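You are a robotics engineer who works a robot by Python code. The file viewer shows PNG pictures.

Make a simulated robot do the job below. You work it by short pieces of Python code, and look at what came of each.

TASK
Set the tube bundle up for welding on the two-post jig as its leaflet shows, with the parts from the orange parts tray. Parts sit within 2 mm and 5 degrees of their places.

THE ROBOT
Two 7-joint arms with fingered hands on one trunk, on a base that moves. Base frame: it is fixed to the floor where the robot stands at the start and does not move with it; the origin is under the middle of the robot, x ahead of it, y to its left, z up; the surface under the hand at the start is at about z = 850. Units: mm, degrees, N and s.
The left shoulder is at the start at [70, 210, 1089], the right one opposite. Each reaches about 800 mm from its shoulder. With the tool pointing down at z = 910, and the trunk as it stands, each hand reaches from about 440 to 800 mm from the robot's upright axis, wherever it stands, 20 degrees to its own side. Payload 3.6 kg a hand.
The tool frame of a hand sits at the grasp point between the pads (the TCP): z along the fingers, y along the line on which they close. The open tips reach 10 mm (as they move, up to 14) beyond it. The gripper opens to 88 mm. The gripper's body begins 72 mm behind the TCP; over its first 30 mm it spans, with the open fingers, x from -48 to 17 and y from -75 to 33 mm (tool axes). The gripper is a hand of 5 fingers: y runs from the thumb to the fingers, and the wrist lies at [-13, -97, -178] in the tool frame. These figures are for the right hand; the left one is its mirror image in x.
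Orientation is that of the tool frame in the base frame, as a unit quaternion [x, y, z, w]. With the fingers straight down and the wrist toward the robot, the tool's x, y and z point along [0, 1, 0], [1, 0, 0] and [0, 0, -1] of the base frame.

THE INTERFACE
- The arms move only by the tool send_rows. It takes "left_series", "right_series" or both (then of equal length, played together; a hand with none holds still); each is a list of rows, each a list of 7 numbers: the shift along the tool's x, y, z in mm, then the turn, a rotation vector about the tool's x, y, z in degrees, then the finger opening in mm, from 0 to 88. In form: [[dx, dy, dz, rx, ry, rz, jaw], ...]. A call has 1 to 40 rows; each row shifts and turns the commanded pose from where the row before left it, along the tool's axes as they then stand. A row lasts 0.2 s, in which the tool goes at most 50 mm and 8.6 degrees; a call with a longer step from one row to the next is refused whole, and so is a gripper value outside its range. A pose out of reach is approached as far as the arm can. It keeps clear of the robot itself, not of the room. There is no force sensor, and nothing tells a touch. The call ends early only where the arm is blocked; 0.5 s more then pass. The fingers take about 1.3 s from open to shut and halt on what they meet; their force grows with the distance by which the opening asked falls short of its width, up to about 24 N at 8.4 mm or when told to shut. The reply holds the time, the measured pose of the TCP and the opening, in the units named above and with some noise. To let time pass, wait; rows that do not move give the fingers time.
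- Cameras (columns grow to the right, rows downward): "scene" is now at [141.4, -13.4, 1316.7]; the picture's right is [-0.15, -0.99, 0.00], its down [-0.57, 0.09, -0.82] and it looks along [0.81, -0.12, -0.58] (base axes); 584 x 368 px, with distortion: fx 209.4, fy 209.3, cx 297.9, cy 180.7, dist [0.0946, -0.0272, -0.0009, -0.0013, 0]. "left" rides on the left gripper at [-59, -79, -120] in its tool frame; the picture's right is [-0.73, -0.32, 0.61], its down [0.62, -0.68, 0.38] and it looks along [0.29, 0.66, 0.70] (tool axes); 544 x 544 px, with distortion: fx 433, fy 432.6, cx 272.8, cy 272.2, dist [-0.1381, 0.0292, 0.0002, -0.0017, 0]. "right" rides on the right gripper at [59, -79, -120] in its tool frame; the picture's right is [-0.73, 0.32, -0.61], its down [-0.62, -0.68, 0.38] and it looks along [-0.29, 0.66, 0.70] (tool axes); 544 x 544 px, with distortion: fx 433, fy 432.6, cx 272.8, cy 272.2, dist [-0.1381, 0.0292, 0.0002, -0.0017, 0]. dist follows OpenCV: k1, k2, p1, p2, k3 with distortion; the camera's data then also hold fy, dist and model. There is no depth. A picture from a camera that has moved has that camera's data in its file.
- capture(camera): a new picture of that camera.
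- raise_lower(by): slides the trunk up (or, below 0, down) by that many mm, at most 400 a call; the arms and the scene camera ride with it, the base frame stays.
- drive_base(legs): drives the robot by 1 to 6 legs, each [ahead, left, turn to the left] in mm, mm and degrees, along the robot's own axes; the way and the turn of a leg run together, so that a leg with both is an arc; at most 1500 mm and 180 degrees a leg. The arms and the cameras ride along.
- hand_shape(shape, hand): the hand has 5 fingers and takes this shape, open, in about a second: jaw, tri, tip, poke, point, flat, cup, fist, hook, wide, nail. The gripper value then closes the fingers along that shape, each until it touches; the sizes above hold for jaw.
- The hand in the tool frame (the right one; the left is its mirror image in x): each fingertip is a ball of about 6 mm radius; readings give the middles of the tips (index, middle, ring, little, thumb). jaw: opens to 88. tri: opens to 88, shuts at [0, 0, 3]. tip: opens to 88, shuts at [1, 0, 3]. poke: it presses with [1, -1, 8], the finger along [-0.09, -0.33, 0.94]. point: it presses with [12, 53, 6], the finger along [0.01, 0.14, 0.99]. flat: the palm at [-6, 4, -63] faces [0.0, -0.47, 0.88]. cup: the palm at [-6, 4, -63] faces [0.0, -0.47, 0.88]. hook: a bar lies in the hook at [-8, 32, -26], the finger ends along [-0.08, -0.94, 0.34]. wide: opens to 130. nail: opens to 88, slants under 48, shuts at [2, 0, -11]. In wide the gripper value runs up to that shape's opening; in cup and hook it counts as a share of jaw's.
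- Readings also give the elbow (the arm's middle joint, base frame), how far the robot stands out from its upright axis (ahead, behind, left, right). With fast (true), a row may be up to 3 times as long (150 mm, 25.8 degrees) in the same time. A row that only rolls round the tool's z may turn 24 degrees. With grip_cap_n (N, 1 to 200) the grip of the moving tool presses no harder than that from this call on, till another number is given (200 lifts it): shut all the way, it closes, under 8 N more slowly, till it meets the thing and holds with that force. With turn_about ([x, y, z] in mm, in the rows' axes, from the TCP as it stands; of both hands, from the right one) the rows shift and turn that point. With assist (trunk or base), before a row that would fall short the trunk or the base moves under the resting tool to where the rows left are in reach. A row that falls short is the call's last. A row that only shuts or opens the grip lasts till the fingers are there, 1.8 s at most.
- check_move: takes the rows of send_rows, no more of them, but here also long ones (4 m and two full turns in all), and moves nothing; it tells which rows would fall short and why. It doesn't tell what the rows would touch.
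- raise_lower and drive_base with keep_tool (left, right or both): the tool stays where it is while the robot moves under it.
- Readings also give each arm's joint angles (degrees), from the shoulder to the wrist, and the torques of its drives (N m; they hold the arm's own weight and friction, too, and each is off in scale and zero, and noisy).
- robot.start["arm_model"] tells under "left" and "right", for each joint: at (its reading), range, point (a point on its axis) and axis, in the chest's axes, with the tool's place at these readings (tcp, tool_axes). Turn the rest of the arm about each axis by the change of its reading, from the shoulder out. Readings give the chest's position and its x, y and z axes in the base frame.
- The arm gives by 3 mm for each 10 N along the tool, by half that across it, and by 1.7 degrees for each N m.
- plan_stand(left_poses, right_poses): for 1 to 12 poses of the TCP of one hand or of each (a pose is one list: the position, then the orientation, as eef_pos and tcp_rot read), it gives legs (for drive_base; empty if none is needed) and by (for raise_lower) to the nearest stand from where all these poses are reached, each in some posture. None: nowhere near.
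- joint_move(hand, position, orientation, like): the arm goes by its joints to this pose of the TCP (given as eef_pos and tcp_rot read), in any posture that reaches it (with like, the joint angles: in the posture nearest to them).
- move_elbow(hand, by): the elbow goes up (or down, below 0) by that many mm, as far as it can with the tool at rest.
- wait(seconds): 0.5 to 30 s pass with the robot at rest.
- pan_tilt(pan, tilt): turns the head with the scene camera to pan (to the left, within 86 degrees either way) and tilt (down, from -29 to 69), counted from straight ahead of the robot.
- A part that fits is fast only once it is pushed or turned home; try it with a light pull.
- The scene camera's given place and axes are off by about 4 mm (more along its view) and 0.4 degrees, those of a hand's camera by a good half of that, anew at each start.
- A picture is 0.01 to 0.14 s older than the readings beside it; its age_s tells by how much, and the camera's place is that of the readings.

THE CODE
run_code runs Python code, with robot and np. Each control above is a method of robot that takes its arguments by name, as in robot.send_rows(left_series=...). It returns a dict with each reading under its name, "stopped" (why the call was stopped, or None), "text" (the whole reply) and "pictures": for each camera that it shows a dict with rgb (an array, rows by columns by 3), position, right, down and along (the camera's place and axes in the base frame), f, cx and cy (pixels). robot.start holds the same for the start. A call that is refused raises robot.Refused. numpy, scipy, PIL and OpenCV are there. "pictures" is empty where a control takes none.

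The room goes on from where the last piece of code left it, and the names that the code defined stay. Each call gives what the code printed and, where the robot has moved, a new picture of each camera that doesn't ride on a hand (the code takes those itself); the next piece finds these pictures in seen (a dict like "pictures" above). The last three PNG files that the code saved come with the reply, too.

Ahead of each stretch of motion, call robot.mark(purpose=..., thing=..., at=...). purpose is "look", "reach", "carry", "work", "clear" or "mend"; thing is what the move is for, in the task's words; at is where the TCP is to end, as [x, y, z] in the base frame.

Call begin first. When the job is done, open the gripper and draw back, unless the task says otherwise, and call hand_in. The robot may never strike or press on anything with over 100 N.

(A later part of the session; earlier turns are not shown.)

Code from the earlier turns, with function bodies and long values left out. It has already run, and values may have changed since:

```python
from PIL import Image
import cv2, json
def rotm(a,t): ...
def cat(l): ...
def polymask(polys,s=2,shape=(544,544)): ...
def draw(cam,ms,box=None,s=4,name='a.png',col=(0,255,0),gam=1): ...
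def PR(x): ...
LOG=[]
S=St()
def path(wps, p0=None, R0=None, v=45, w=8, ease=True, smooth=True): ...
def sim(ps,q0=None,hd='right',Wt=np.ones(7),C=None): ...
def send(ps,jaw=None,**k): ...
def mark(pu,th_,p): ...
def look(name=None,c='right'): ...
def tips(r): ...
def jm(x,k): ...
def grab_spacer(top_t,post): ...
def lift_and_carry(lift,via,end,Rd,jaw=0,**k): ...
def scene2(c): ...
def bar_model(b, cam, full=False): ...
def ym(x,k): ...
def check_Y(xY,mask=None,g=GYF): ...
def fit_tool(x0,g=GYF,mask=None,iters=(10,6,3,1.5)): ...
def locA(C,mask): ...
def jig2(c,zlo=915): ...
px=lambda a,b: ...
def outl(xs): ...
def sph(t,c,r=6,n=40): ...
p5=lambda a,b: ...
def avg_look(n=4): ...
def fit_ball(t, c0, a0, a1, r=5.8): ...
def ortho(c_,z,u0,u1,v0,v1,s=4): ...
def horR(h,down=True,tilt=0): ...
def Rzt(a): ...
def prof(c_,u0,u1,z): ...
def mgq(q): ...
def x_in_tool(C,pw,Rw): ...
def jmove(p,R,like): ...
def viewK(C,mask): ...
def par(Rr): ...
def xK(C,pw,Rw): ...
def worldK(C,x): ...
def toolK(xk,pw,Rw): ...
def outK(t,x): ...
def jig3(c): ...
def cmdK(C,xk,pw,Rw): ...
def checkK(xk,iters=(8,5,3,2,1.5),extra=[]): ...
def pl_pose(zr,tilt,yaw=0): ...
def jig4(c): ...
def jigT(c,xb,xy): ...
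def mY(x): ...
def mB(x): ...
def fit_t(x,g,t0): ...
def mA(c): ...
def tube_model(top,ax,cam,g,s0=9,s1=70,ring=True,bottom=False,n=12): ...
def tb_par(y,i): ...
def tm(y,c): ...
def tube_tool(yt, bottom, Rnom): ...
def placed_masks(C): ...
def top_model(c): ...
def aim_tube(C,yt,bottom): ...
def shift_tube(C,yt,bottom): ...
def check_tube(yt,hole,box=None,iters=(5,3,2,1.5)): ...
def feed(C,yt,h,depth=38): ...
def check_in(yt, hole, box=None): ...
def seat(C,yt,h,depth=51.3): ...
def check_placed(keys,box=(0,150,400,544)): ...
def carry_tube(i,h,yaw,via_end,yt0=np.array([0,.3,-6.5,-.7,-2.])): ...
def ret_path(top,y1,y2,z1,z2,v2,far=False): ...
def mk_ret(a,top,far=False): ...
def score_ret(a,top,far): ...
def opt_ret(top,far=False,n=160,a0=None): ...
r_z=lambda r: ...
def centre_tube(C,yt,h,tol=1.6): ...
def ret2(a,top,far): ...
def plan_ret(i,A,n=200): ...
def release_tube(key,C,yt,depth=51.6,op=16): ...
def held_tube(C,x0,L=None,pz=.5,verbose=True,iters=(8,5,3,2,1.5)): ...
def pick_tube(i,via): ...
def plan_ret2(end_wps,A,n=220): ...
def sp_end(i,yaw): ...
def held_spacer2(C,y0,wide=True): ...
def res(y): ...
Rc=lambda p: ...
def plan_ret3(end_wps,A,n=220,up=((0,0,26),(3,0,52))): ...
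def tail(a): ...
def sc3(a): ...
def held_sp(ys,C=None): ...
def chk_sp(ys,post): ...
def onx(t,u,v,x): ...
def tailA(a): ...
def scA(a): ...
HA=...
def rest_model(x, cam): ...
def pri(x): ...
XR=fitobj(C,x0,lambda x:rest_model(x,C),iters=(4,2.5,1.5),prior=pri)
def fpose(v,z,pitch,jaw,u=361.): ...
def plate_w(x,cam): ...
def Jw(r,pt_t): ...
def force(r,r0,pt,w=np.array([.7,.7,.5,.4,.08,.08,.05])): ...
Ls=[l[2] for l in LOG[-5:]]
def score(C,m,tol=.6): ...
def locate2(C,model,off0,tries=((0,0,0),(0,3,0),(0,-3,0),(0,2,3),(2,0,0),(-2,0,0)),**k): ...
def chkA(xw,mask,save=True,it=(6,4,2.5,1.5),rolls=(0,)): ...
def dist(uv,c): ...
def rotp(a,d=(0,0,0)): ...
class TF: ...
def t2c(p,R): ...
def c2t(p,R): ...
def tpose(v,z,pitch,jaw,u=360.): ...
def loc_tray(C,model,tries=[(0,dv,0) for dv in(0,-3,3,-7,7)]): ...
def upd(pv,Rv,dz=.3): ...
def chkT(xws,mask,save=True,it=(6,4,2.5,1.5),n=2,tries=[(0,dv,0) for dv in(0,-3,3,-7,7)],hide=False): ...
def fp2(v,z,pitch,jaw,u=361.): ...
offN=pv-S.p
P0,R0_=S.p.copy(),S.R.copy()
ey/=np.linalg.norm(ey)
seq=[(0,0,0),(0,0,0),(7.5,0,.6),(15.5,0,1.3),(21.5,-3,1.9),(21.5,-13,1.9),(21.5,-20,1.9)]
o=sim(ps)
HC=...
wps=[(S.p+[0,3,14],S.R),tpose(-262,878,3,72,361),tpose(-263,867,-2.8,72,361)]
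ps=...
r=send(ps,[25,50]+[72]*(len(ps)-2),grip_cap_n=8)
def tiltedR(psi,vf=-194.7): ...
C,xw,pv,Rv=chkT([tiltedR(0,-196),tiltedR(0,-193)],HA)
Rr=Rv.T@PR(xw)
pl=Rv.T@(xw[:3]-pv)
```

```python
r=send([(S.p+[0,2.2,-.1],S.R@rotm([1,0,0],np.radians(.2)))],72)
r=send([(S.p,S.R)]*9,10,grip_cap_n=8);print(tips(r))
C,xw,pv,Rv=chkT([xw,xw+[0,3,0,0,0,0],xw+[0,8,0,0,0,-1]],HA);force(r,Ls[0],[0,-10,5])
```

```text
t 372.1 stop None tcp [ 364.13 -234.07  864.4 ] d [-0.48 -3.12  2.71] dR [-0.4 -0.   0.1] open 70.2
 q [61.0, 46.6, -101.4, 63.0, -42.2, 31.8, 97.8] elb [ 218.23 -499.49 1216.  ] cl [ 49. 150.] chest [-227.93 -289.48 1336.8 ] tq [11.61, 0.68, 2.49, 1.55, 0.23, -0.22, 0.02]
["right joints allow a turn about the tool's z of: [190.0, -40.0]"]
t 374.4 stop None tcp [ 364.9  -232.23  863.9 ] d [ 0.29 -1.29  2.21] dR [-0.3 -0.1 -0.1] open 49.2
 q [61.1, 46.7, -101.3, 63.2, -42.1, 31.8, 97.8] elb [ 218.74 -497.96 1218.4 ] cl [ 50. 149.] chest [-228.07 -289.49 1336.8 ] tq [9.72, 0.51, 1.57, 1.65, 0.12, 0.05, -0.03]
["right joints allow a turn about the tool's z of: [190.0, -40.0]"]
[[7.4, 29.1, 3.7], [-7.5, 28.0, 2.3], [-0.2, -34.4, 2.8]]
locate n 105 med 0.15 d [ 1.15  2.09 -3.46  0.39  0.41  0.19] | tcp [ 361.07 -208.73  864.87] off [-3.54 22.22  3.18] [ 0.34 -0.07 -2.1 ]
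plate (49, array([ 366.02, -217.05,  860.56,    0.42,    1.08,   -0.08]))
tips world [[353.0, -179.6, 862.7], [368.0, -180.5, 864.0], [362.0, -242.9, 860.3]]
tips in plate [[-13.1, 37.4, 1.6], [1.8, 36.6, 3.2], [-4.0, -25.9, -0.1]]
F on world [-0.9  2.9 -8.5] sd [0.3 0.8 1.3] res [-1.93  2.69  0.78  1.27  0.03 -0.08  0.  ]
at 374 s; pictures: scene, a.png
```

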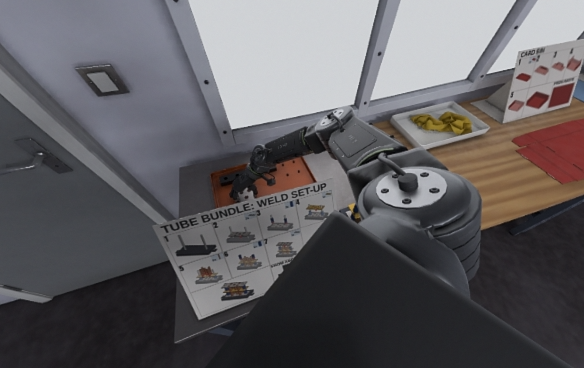

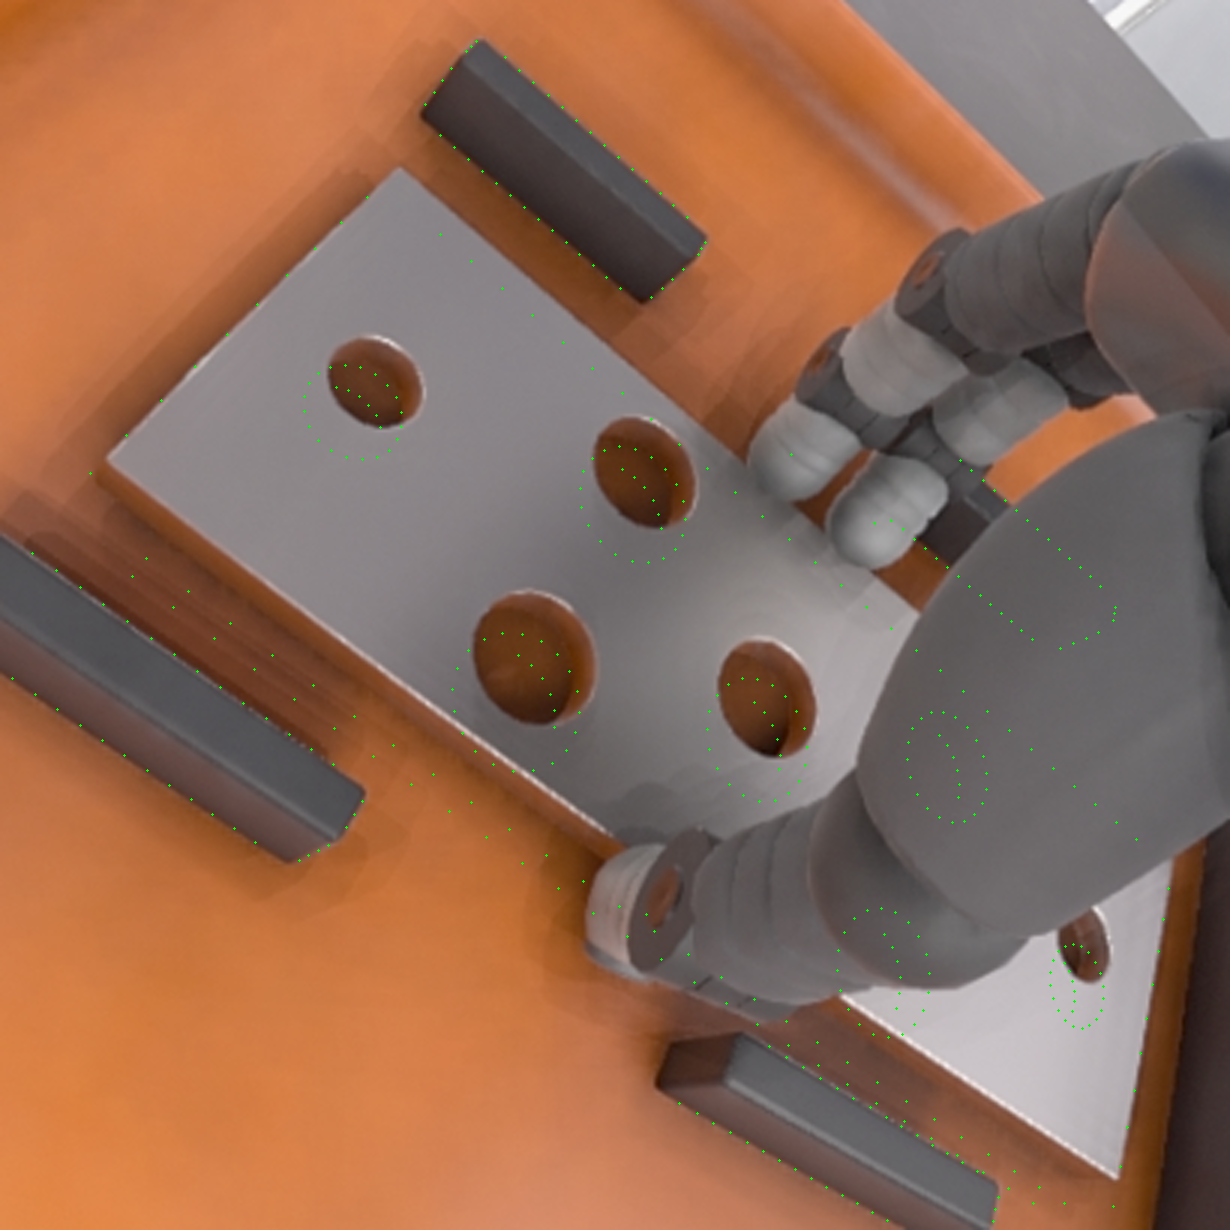

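```python
TF.pc=S.p.copy();TF.pt=np.array([pv[0]-.3,pv[1]-.5,S.p[2]+.1]);TF.phi=2.1
ps=[(S.p+[0,0,7],S.R),fp2(-176,867,0,68,360),fp2(-175.5,863,1.5,68,360),fp2(-179,860.9,1.5,68,360),fp2(-185,860.6,1.5,68,360),fp2(-190,860.6,1.5,68,360),fp2(-193.3,860.6,1.5,68,360),
    tpose(-268,863,-1,68,361),tpose(-261,861,-2.6,68,361),tpose(-256,858.4,-2.9,68,361),tpose(-253,858.2,-2.9,68,361),tpose(-251,857.9,-2.9,68,361),tpose(-251,856.4,-2.9,68,361)]
r=send(ps,[58]+[68]*(len(ps)-1),grip_cap_n=8);print(tips(r))
def chk_setup(xs):
    global C,xw,pv,Rv
    C,xw,pv,Rv=chkT(xs,HA);force(S.r,Ls[0],[0,-30,5])
    Rr=Rv.T@PR(xw);pl=Rv.T@(xw[:3]-pv)
    for p_ in ([0,18.5,3.4],[0,-44.5,2.3]):print(Rr.T@(np.array(p_)-pl))
chk_setup([tiltedR(0,-196),tiltedR(0,-193)])
```

```text
t 377.6 stop None tcp [ 364.33 -233.98  863.3 ] d [ 0.74 -1.83  2.44] dR [-1.  -0.2  0.1] open 66.3
 q [61.2, 46.9, -101.7, 63.6, -42.4, 31.4, 98.1] elb [ 219.21 -500.19 1219.1 ] cl [ 49. 149.] chest [-228.07 -289.49 1336.8 ] tq [11.04, 0.19, 1.34, 1.6, 0.15, -0.12, -0.01]
["right joints allow a turn about the tool's z of: [190.0, -40.0]"]
[[7.5, 36.0, 3.6], [-6.6, 34.4, 3.6], [-0.4, -43.9, 2.3]]
locate n 103 med 0.06 d [ 1.35 -1.2  -1.77  0.04  0.19  0.24] | tcp [ 359.64 -210.18  863.74] off [-3.96 21.97  2.87] [-0.69  0.02 -2.16]
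plate (202, array([ 366.37, -219.23,  859.36,   -0.05,    0.07,    2.7 ]))
tips world [[351.4, -174.2, 861.5], [365.5, -175.5, 861.5], [360.9, -253.9, 859.7]]
tips in plate [[-12.8, 45.7, 2.2], [1.2, 43.7, 2.1], [-7.1, -34.4, 0.3]]
F on world [-0.2  3.  -8.6] sd [0.3 0.7 1.3] res [-0.95  2.35  0.25  1.32 -0.01 -0.1   0.04]
[-5.81 27.97  1.71]
[ -7.47 -35.     0.32]
at 378 s; pictures: scene, a.png
```

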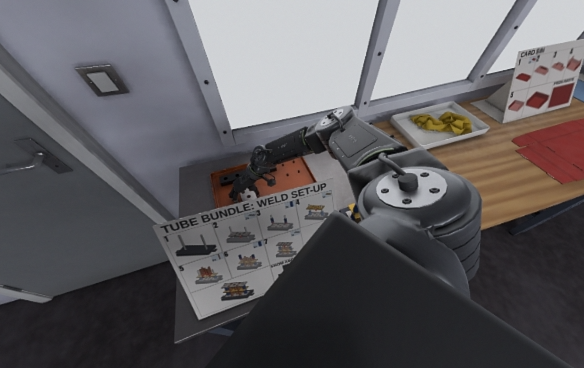

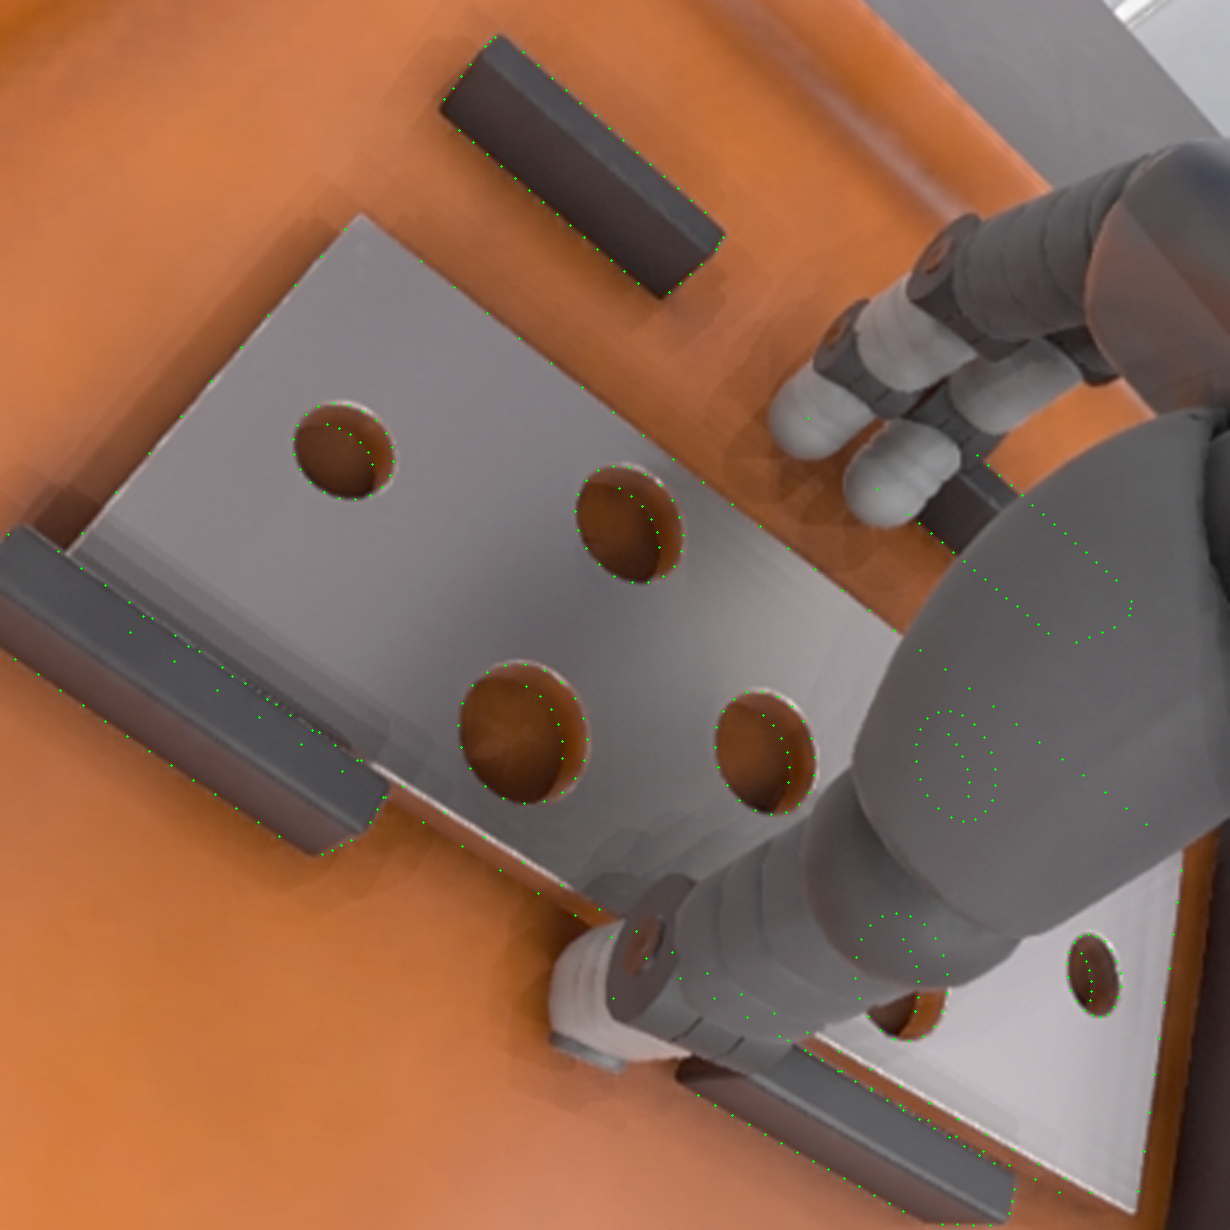

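```python
r=send([(S.p,S.R)]*4,0,grip_cap_n=8);print(tips(r))
chk_setup([xw,xw+[0,3,0,0,0,0],xw+[0,7,0,0,0,-1]])
```

```text
t 379.5 stop None tcp [ 365.32 -232.97  863.5 ] d [ 1.72 -0.82  2.64] dR [-0.5 -0.1  0. ] open 48.2
 q [60.9, 46.9, -101.1, 63.3, -41.9, 31.7, 97.6] elb [ 219.21 -500.19 1219.1 ] cl [ 48. 149.] chest [-228.73 -290.11 1335.6 ] tq [8.54, 0.63, 1.26, 1.65, 0.13, -0.07, -0.04]
["right joints allow a turn about the tool's z of: [190.0, -40.0]"]
[[6.8, 26.6, 3.0], [-7.2, 25.9, 3.7], [-0.1, -36.3, 2.3]]
locate n 106 med 0.14 d [ 1.79 -0.35 -2.13  0.38  0.45  0.24] | tcp [ 360.37 -209.92  864.61] off [-3.22 22.23  3.74] [ 0.14 -0.06 -2.21]
plate (189, array([ 366.77, -213.26,  859.32,    0.33,   -0.06,    1.45]))
tips world [[353.0, -183.3, 863.0], [367.1, -183.7, 862.3], [361.2, -246.0, 860.4]]
tips in plate [[-13.0, 30.3, 3.5], [1.0, 29.5, 2.8], [-6.4, -32.6, 1.3]]
F on world [ -0.6   3.3 -11.2] sd [0.3 0.7 1.3] res [-2.2   3.13  0.91  1.3   0.05 -0.1   0.01]
[-6.21 22.18  2.75]
[ -6.55 -40.81   0.88]
at 380 s; pictures: scene, a.png
```

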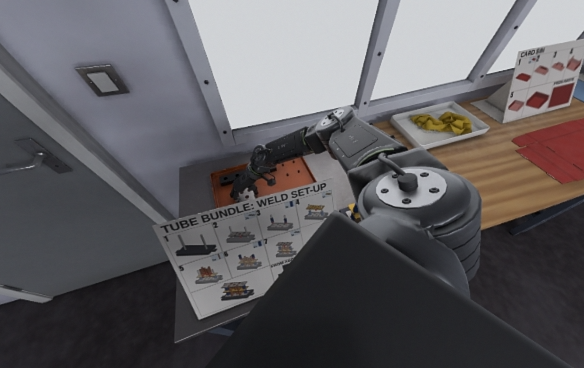

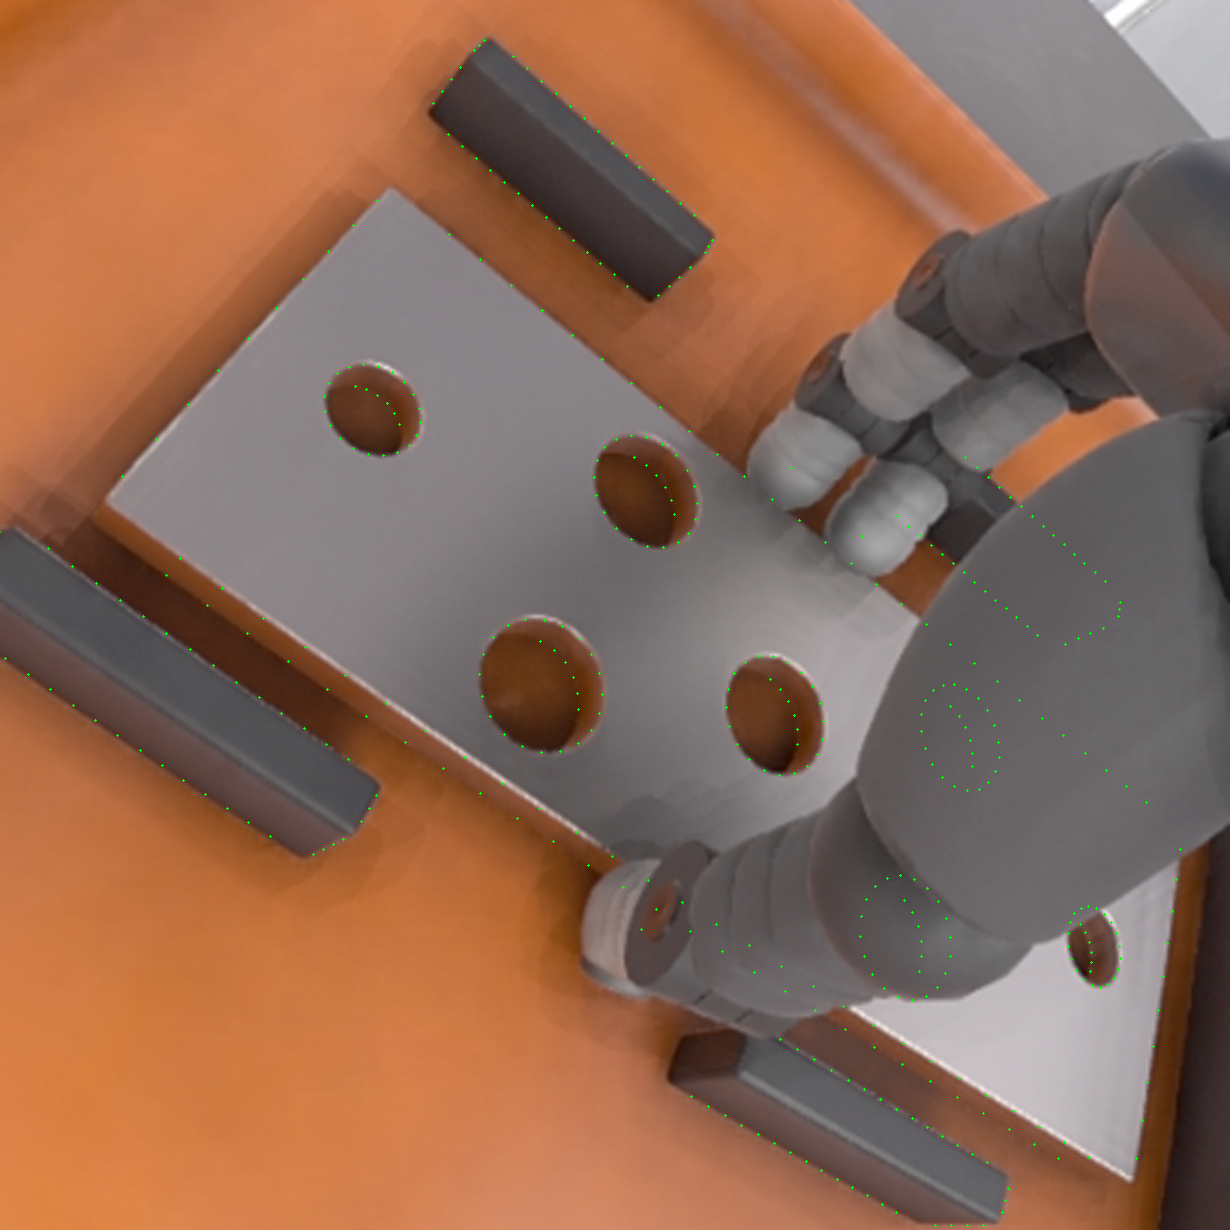

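```python
Rn=S.R@rotm([1,0,0],np.radians(1.7));ey=np.array([S.R[0,1],S.R[1,1],0]);ey/=np.linalg.norm(ey)
p_=S.p.copy()
r=send([(p_+[0,0,.4],Rn),(p_+[0,0,.8],Rn),(p_+[0,0,.8]-4*ey,Rn),(p_+[0,0,.8]-8*ey,Rn),(p_+[0,0,.8]-10.5*ey,Rn)],0,grip_cap_n=8);print(tips(r))
chk_setup([xw+[0,d,0,0,0,0] for d in(-9,-6,-3)])
```

```text
t 381.0 stop None tcp [ 363.79 -239.41  865.2 ] d [-0.42  3.22  3.54] dR [ 0.6 -0.2  0. ] open 49.4
 q [61.5, 48.0, -102.1, 64.7, -42.7, 31.2, 98.3] elb [ 217.99 -507.03 1222.7 ] cl [ 52. 149.] chest [-226.61 -288.24 1336.1 ] tq [7.29, 3.76, 0.21, -0.54, -0.5, 0.34, -0.05]
["right joints allow a turn about the tool's z of: [30.0, -40.0]"]
[[7.3, 30.6, 4.6], [-6.2, 30.1, 2.6], [-0.3, -30.9, 2.8]]
locate n 109 med 0.18 d [ 0.36  0.57 -4.    0.11  0.28  0.22] | tcp [ 359.74 -216.42  864.93] off [-4.47 26.21  3.27] [ 0.94 -0.24 -2.2 ]
plate (189, array([ 366.28, -215.17,  859.39,    0.23,   -0.04,    1.72]))
tips world [[351.8, -185.8, 861.4], [365.3, -186.1, 863.5], [360.7, -247.2, 861.0]]
tips in plate [[-13.6, 29.8, 1.9], [-0.1, 29.1, 4.0], [-6.6, -31.8, 1.7]]
F on world [-0.8 -3.9 -9.5] sd [0.3 0.7 1.3] res [-2.35  2.21  1.49  0.89 -0.   -0.07  0.02]
[-6.38 17.56  2.76]
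[ -7.   -45.44   1.77]
at 381 s; pictures: scene, a.png
```

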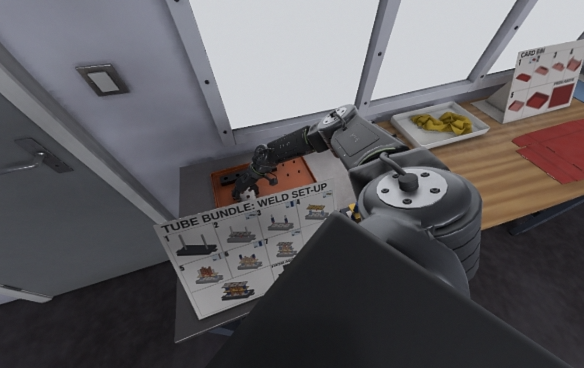

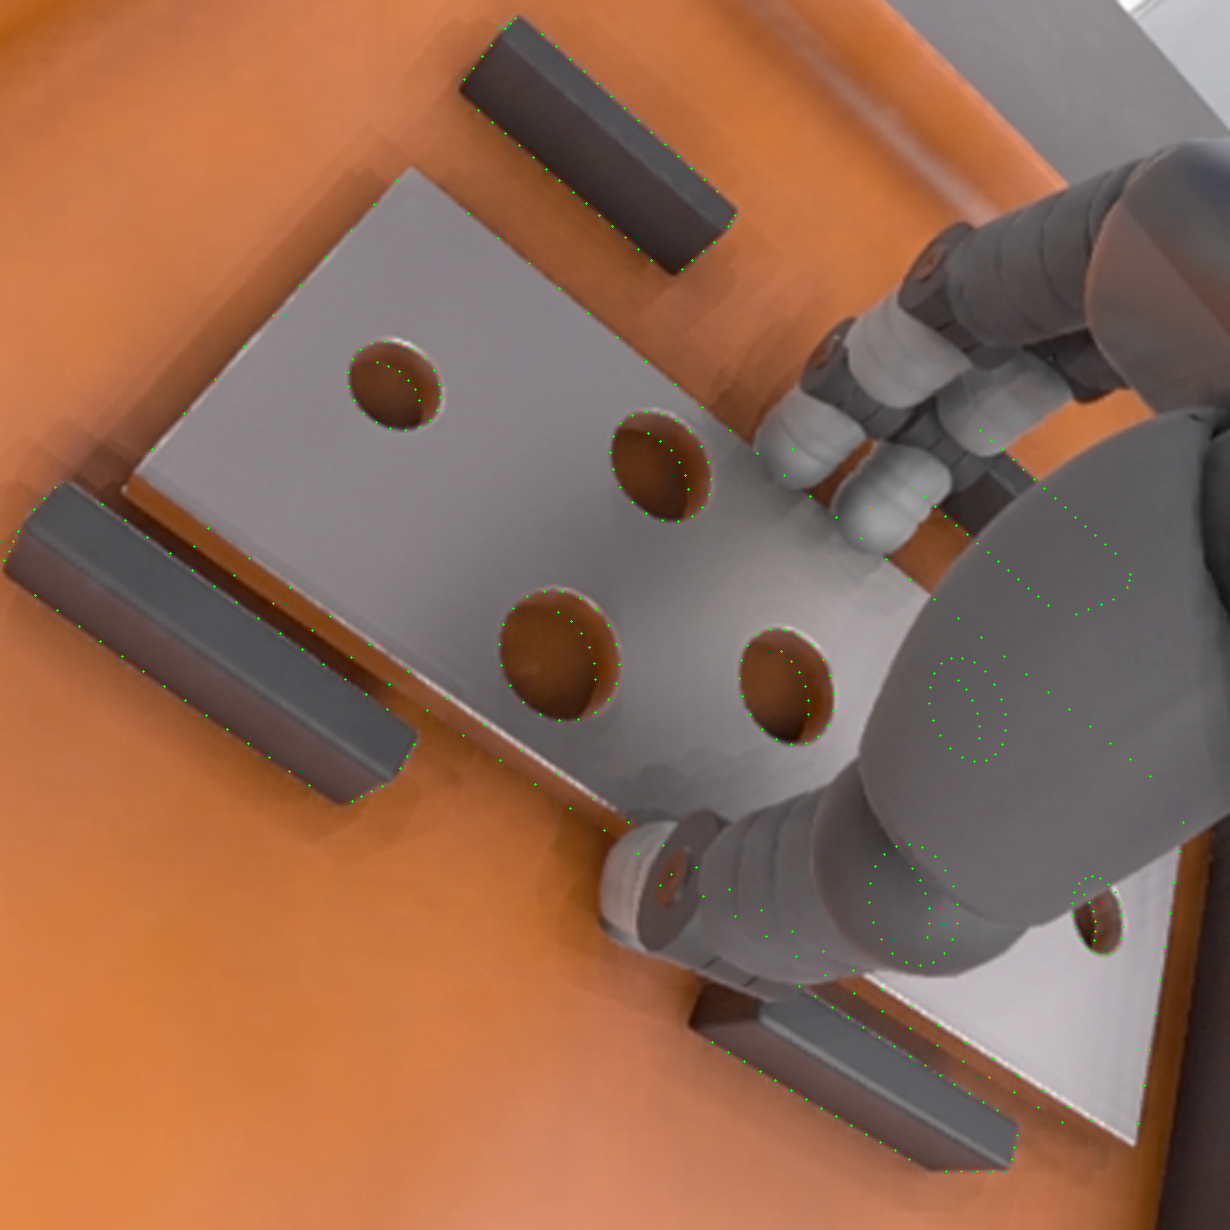

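```python
TF.pc=S.p.copy();TF.pt=np.array([pv[0]+.5,pv[1]-3.3,S.p[2]+.1]);TF.phi=2.2
ps=[(S.p+[0,2,7],S.R),fp2(-180,867,0,77,361),fp2(-179.5,863,1.5,77,361),fp2(-183,861.2,1.5,77,361),fp2(-188,861,1.5,77,361),fp2(-192,861,1.5,77,361),fp2(-194.5,861,1.5,77,361),
    tpose(-272,863,-1,77,361),tpose(-263,861,-2.6,77,361),tpose(-258.5,858.6,-2.9,77,361),tpose(-255.5,858.2,-2.9,77,361),tpose(-252.8,858,-2.9,77,361),tpose(-252.8,857,-2.9,77,361)]
r=send(ps,[62]+[77]*(len(ps)-1),grip_cap_n=8);print(tips(r))
chk_setup([tiltedR(0,-196),tiltedR(0,-193)])
```

```text
t 384.2 stop None tcp [ 363.48 -232.2   863.  ] d [ 0.36 -1.56  1.31] dR [-0.4 -0.  -0.2] open 74.9
 q [60.8, 46.9, -101.2, 63.7, -41.9, 31.3, 97.7] elb [ 219.63 -500.16 1219.6 ] cl [ 48. 148.] chest [-227.73 -290.17 1336.6 ] tq [12.91, 1.06, 2.23, 2.14, 0.36, 0.05, 0.06]
["right joints allow a turn about the tool's z of: [190.0, -40.0]"]
[[8.3, 43.8, 2.0], [-7.0, 44.7, 3.7], [-0.5, -47.9, 1.4]]
locate n 102 med 0.09 d [-0.21 -0.09 -1.8   0.1   0.13  0.27] | tcp [ 358.89 -208.66  863.11] off [-4.23 21.99  1.43] [-0.17  0.19 -2.44]
plate (170, array([ 366.14, -222.88,  859.38,    0.03,    0.09,    1.21]))
tips world [[349.8, -165.0, 863.2], [365.1, -163.7, 861.5], [360.2, -256.4, 859.4]]
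tips in plate [[-15.1, 58.3, 3.8], [0.2, 59.2, 2.1], [-6.6, -33.4, 0.1]]
F on world [-1.1  2.2 -3.3] sd [0.3 0.7 1.3] res [-0.9   2.74  0.09  1.62 -0.01 -0.11  0.03]
[-6.88 33.02  1.2 ]
[ -7.11 -29.96  -0.68]
at 384 s; pictures: scene, a.png
```

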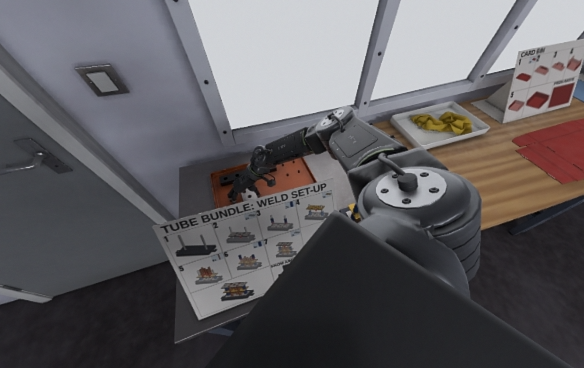

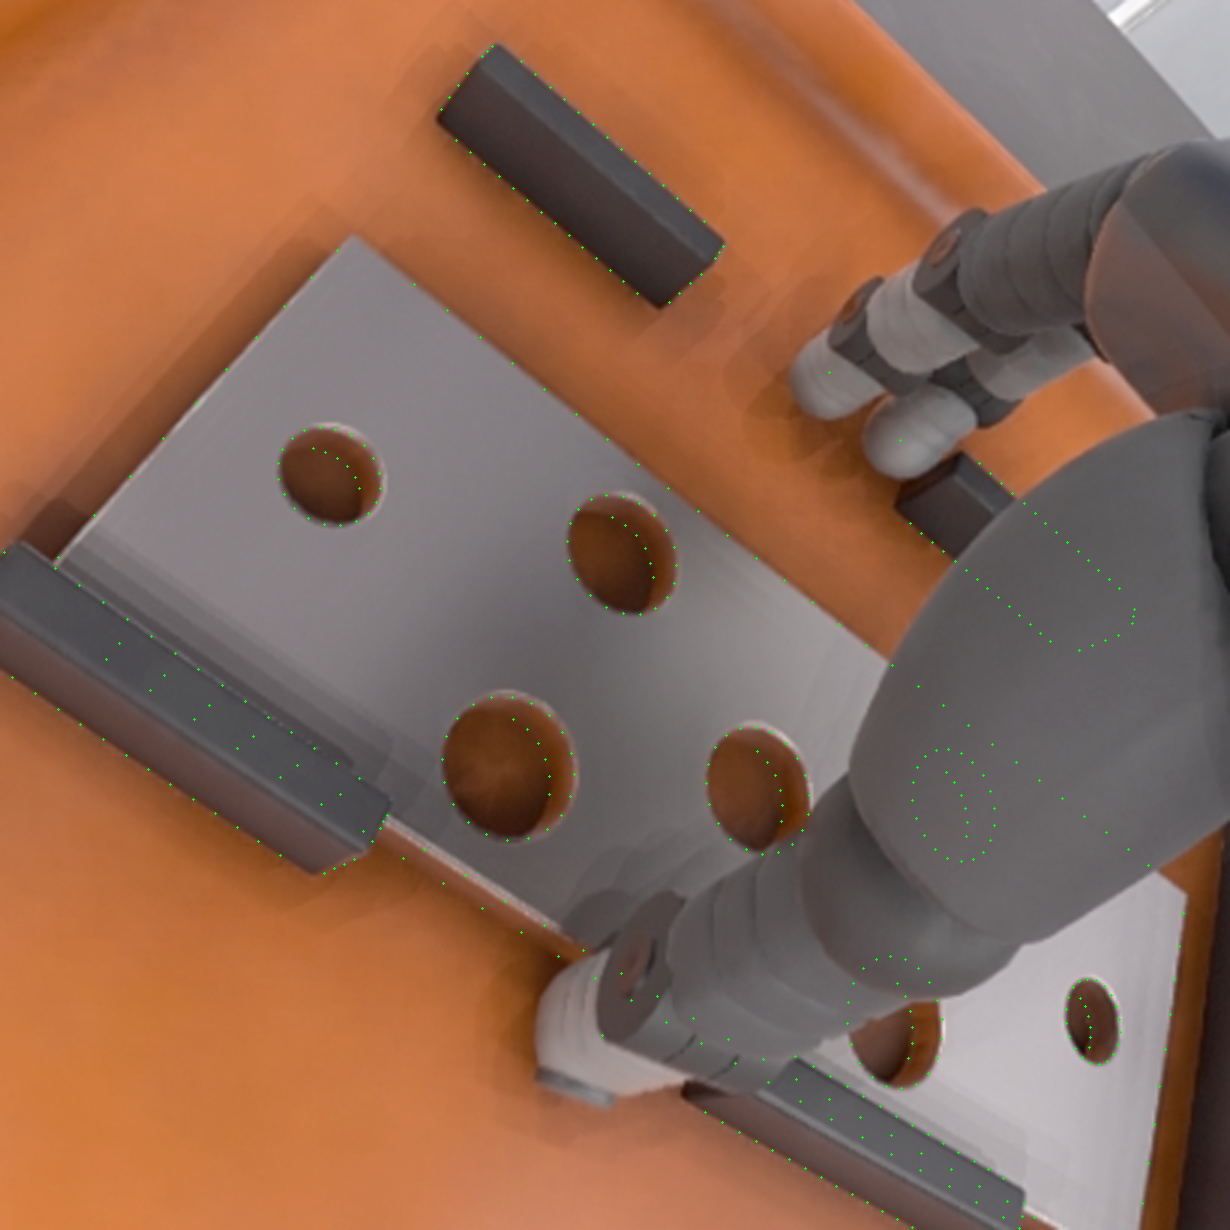

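```python
import inspect
from PIL import Image
p1=robot.capture(camera='scene')['pictures']['scene'];p2=robot.capture(camera='right')['pictures']['right']
Image.fromarray(p1['rgb']).resize((1168,736),Image.LANCZOS).save('s.png')
Image.fromarray(p2['rgb']).resize((1088,1088),Image.LANCZOS).save('r.png')
import os;print(os.getcwd(),sorted(os.listdir('.'))[:200])
```

```text
/workdir/runs/start0 ['.link', '.mark', '.new', '.shown', 'a.png', 'b.png', 'c.png', 'left.png', 'now.json', 'pics', 'printed.txt', 'r.png', 'right.png', 's.png', 'scene.png']
at 384 s; pictures: s.png, r.png
```

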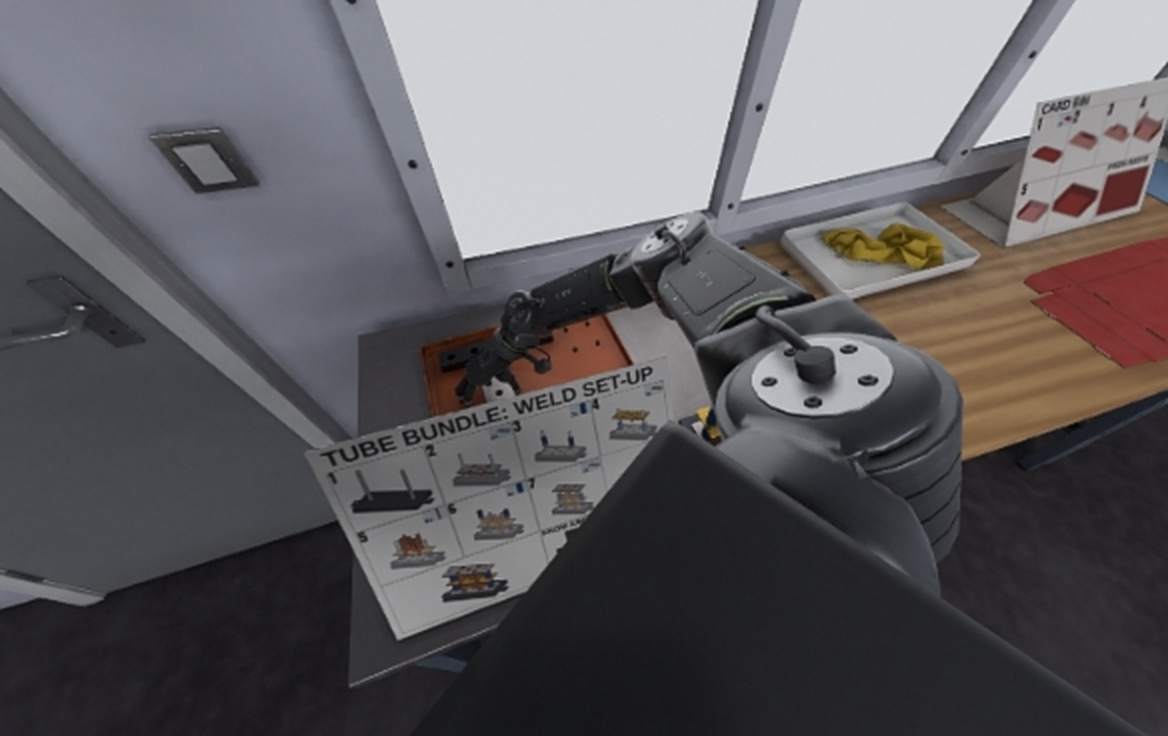

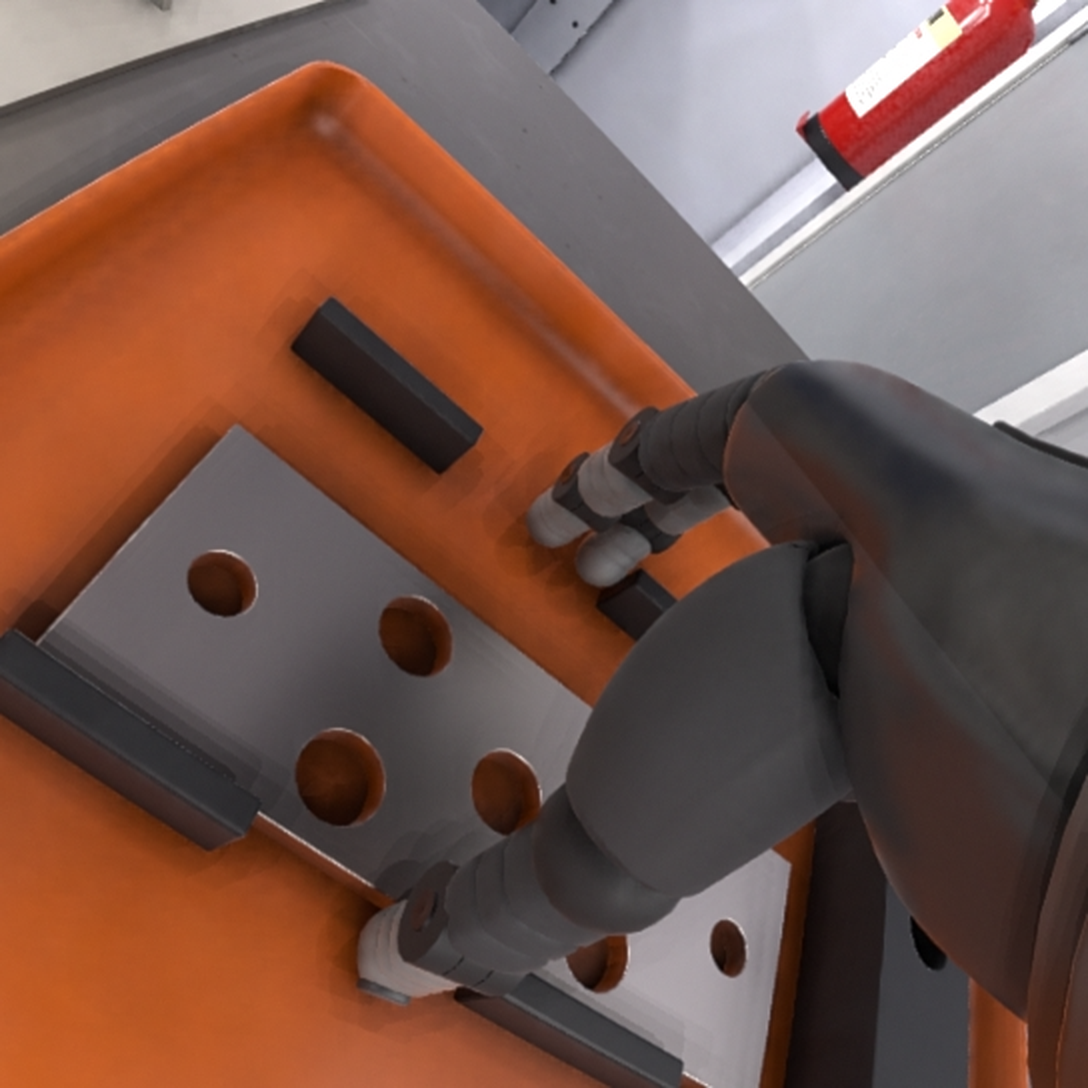

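```python
print(len(LOG))
for i,(p,R,r) in enumerate(LOG):
    if r['t']>150 and np.linalg.norm(p[:2]-[360,-215])<130 and p[2]<960:
        z=R[:,2];y=R[:,1]
        print(i,r['t'],r['right_shape'],p.round(1),'y',y.round(2),'open',r['right_opening'],'idx',r['right_fingertips'][0],'th',r['right_fingertips'][4])
```

```text
181
107 238.4 tri [ 476.2 -246.6  949.5] y [0.5  0.87 0.  ] open 20.8 idx [6.8, 16.6, 3.4] th [0.3, -18.2, 3.1]
108 239.6 tri [ 476.2 -246.6  949.5] y [0.5  0.87 0.  ] open 4.9 idx [8.0, 8.1, 3.8] th [0.4, -11.2, 2.5]
115 256.1 tri [ 475.6 -201.   952.4] y [0.5  0.87 0.  ] open 22.0 idx [6.9, 16.8, 2.8] th [0.7, -18.1, 2.9]
116 257.4 tri [ 475.6 -201.   952.4] y [0.5  0.87 0.  ] open 7.3 idx [7.2, 10.6, 3.3] th [0.6, -8.5, 2.2]
122 272.2 tri [ 474.7 -155.1  949. ] y [0.5  0.87 0.  ] open 24.5 idx [6.7, 17.1, 4.2] th [0.2, -18.0, 2.1]
123 274.3 tri [ 474.7 -155.1  949. ] y [0.5  0.87 0.  ] open 8.0 idx [7.2, 6.2, 3.1] th [-0.4, -13.8, 2.0]
144 320.6 tri [ 363.5 -224.5  883.5] y [-0.02  1.   -0.03] open 74.4 idx [7.0, 42.7, 4.1] th [-0.7, -44.2, 2.8]
145 322.7 tri [ 364.5 -238.3  860.9] y [-0.02  1.   -0.04] open 76.4 idx [7.1, 43.6, 3.0] th [-0.7, -44.2, 2.8]
146 324.0 tri [ 364.5 -239.8  864.4] y [-0.02  1.   -0.04] open 72.7 idx [7.4, 41.2, 2.3] th [-0.7, -44.2, 2.8]
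147 325.2 tri [ 364.5 -239.8  861.1] y [-0.02  1.   -0.04] open 73.7 idx [7.2, 43.0, 3.0] th [-0.7, -44.2, 2.8]
148 326.9 tri [ 364.3 -232.7  878. ] y [-0.02  0.98 -0.21] open 58.4 idx [6.2, 35.2, 2.2] th [-0.2, -35.9, 2.9]
149 328.7 tri [ 364.7 -242.3  864.4] y [-0.02  1.   -0.07] open 73.6 idx [6.7, 43.7, 3.2] th [-0.2, -42.8, 3.1]
150 331.4 tri [ 364.7 -242.3  863.8] y [-0.02  1.   -0.07] open 57.0 idx [7.6, 35.5, 2.5] th [-0.6, -36.1, 2.0]
151 332.8 tri [ 359.9 -226.   861.7] y [-0.03  1.    0.08] open 72.5 idx [6.6, 42.4, 3.8] th [-0.6, -44.6, 1.8]
152 334.3 tri [ 360.7 -218.1  861.9] y [-0.03  1.    0.05] open 74.7 idx [6.6, 42.4, 3.8] th [-0.1, -46.6, 2.3]
153 336.9 tri [ 360.7 -218.1  861.9] y [-0.03  1.    0.05] open 48.1 idx [8.6, 17.0, 3.9] th [-0.1, -46.6, 2.3]
154 337.6 tri [ 360.7 -218.1  861.9] y [-0.03  1.    0.05] open 48.2 idx [8.8, 16.7, 3.4] th [-0.1, -46.6, 2.3]
155 338.9 tri [ 360.7 -216.5  863.7] y [-0.03  1.   -0.09] open 48.4 idx [7.2, 15.5, 4.0] th [-0.1, -46.6, 2.3]
156 341.0 tri [ 360.6 -232.8  867. ] y [-0.03  0.94 -0.35] open 2.6 idx [6.5, -6.4, 1.5] th [0.3, -15.4, 0.6]
157 344.3 tri [ 381.  -216.1  865.9] y [-0.05  1.    0.02] open 66.4 idx [7.6, 39.1, 3.0] th [-0.5, -40.2, 1.5]
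158 346.0 tri [ 363.2 -203.8  861.6] y [-0.04  1.    0.05] open 74.9 idx [7.6, 43.0, 3.9] th [-0.4, -48.0, 1.4]
159 347.0 tri [ 363.2 -203.4  862.1] y [-0.04  1.    0.06] open 75.2 idx [7.6, 43.0, 3.9] th [0.0, -45.0, 1.8]
160 347.8 tri [ 363.2 -203.4  862.1] y [-0.04  1.    0.06] open 52.5 idx [8.1, 21.2, 4.9] th [0.3, -46.8, 1.0]
161 348.7 tri [ 363.2 -203.4  862.1] y [-0.04  1.    0.06] open 50.4 idx [6.6, 15.7, 1.9] th [0.1, -41.2, 2.8]
162 350.3 tri [ 363.1 -200.7  863.1] y [-0.04  1.    0.06] open 82.7 idx [7.6, 42.9, 4.6] th [-0.5, -50.4, 1.0]
163 351.2 tri [ 363.1 -200.7  863.1] y [-0.04  1.    0.06] open 73.5 idx [6.5, 38.0, 3.9] th [0.5, -46.9, 1.6]
164 352.7 tri [ 362.1 -201.2  864.6] y [-0.04  1.    0.06] open 68.0 idx [6.4, 36.1, 4.7] th [-1.5, -44.4, 3.3]
165 353.5 tri [ 362.1 -201.2  863.5] y [-0.04  1.    0.04] open 60.7 idx [6.6, 30.7, 3.6] th [0.6, -39.4, 2.4]
166 354.4 tri [ 362.1 -201.2  863.5] y [-0.04  1.    0.04] open 52.2 idx [7.6, 26.5, 2.9] th [0.6, -36.7, 2.8]
167 355.8 tri [ 362.1 -217.7  863.8] y [-0.07  1.    0.04] open 44.3 idx [6.9, 25.8, 3.3] th [-0.5, -31.4, 3.1]
168 358.9 tri [ 362.1 -205.   861.8] y [-0.04  1.    0.05] open 71.5 idx [6.8, 41.1, 2.0] th [-0.2, -45.8, 2.2]
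169 359.7 tri [ 362.1 -204.4  861.8] y [-0.04  1.    0.05] open 71.8 idx [6.8, 41.1, 2.0] th [-0.1, -44.5, 2.5]
170 360.6 tri [ 362.1 -204.4  861.8] y [-0.04  1.    0.05] open 61.8 idx [6.7, 29.2, 2.5] th [0.2, -47.6, 1.7]
171 361.4 tri [ 362.1 -204.4  861.8] y [-0.04  1.    0.05] open 50.6 idx [7.0, 17.8, 3.1] th [0.2, -47.6, 1.7]
172 362.3 tri [ 362.1 -204.4  861.5] y [-0.04  1.    0.04] open 48.1 idx [7.2, 18.0, 3.3] th [-0.4, -46.2, 2.4]
173 364.3 tri [ 362.8 -219.9  867.6] y [-0.04  0.94 -0.33] open 10.3 idx [7.4, -0.8, 1.7] th [0.6, -20.7, 2.1]
174 371.2 tri [ 364.6 -233.1  861.8] y [-0.06  1.    0.05] open 74.1 idx [6.5, 41.4, 4.0] th [0.6, -45.9, 1.6]
175 372.1 tri [ 364.6 -230.9  861.7] y [-0.06  1.    0.05] open 70.2 idx [6.6, 39.2, 3.8] th [0.6, -45.9, 1.6]
176 374.4 tri [ 364.6 -230.9  861.7] y [-0.06  1.    0.05] open 49.2 idx [7.4, 29.1, 3.7] th [-0.2, -34.4, 2.8]
177 377.6 tri [ 363.6 -232.2  860.9] y [-0.06  1.    0.05] open 66.3 idx [7.5, 36.0, 3.6] th [-0.4, -43.9, 2.3]
178 379.5 tri [ 363.6 -232.2  860.9] y [-0.06  1.    0.05] open 48.2 idx [6.8, 26.6, 3.0] th [-0.1, -36.3, 2.3]
179 381.0 tri [ 364.2 -242.6  861.7] y [-0.06  1.    0.02] open 49.4 idx [7.3, 30.6, 4.6] th [-0.3, -30.9, 2.8]
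180 384.2 tri [ 363.1 -230.6  861.7] y [-0.06  1.    0.05] open 74.9 idx [8.3, 43.8, 2.0] th [-0.5, -47.9, 1.4]
at 384 s; pictures: none, as the robot has not moved
```

```python
mark('mend','second steel plate',S.p)
r=send([(S.p,S.R)]*3,[10,10,10],grip_cap_n=8)
print(tips(r))
chk_setup([xw])
```

```text
t 386.2 stop None tcp [ 363.   -230.75  862.8 ] d [-0.12 -0.11  1.11] dR [-0.4 -0.  -0.2] open 51.2
 q [61.0, 46.9, -101.4, 63.7, -42.1, 31.3, 98.0] elb [ 217.39 -500.48 1218.1 ] cl [ 49. 148.] chest [-228.01 -290.2  1336.6 ] tq [12.59, 0.62, 2.38, 1.62, 0.35, -0.09, 0.0]
["right joints allow a turn about the tool's z of: [190.0, -40.0]"]
[[7.4, 16.8, 2.6], [-8.5, 17.7, 2.3], [-0.1, -45.0, 1.9]]
locate n 101 med 0.09 d [ 0.2  -0.02 -2.09  0.15  0.06  0.24] | tcp [ 358.96 -208.74  863.46] off [-4.16 21.9   1.77] [-0.24  0.3  -2.43]
plate (177, array([ 366.17, -221.92,  859.15,   -0.02,    0.19,    0.98]))
tips world [[351.2, -192.0, 861.7], [367.1, -190.8, 861.9], [359.8, -253.6, 859.5]]
tips in plate [[-14.4, 30.2, 2.5], [1.5, 31.1, 2.8], [-6.9, -31.6, 0.3]]
F on world [-0.3  2.8 -4.5] sd [0.3 0.7 1.3] res [-1.15  2.49  0.24  1.23  0.03 -0.1   0.02]
[-7.02 31.93  1.77]
[ -6.97 -31.05  -0.09]
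at 386 s; pictures: scene, a.png
```

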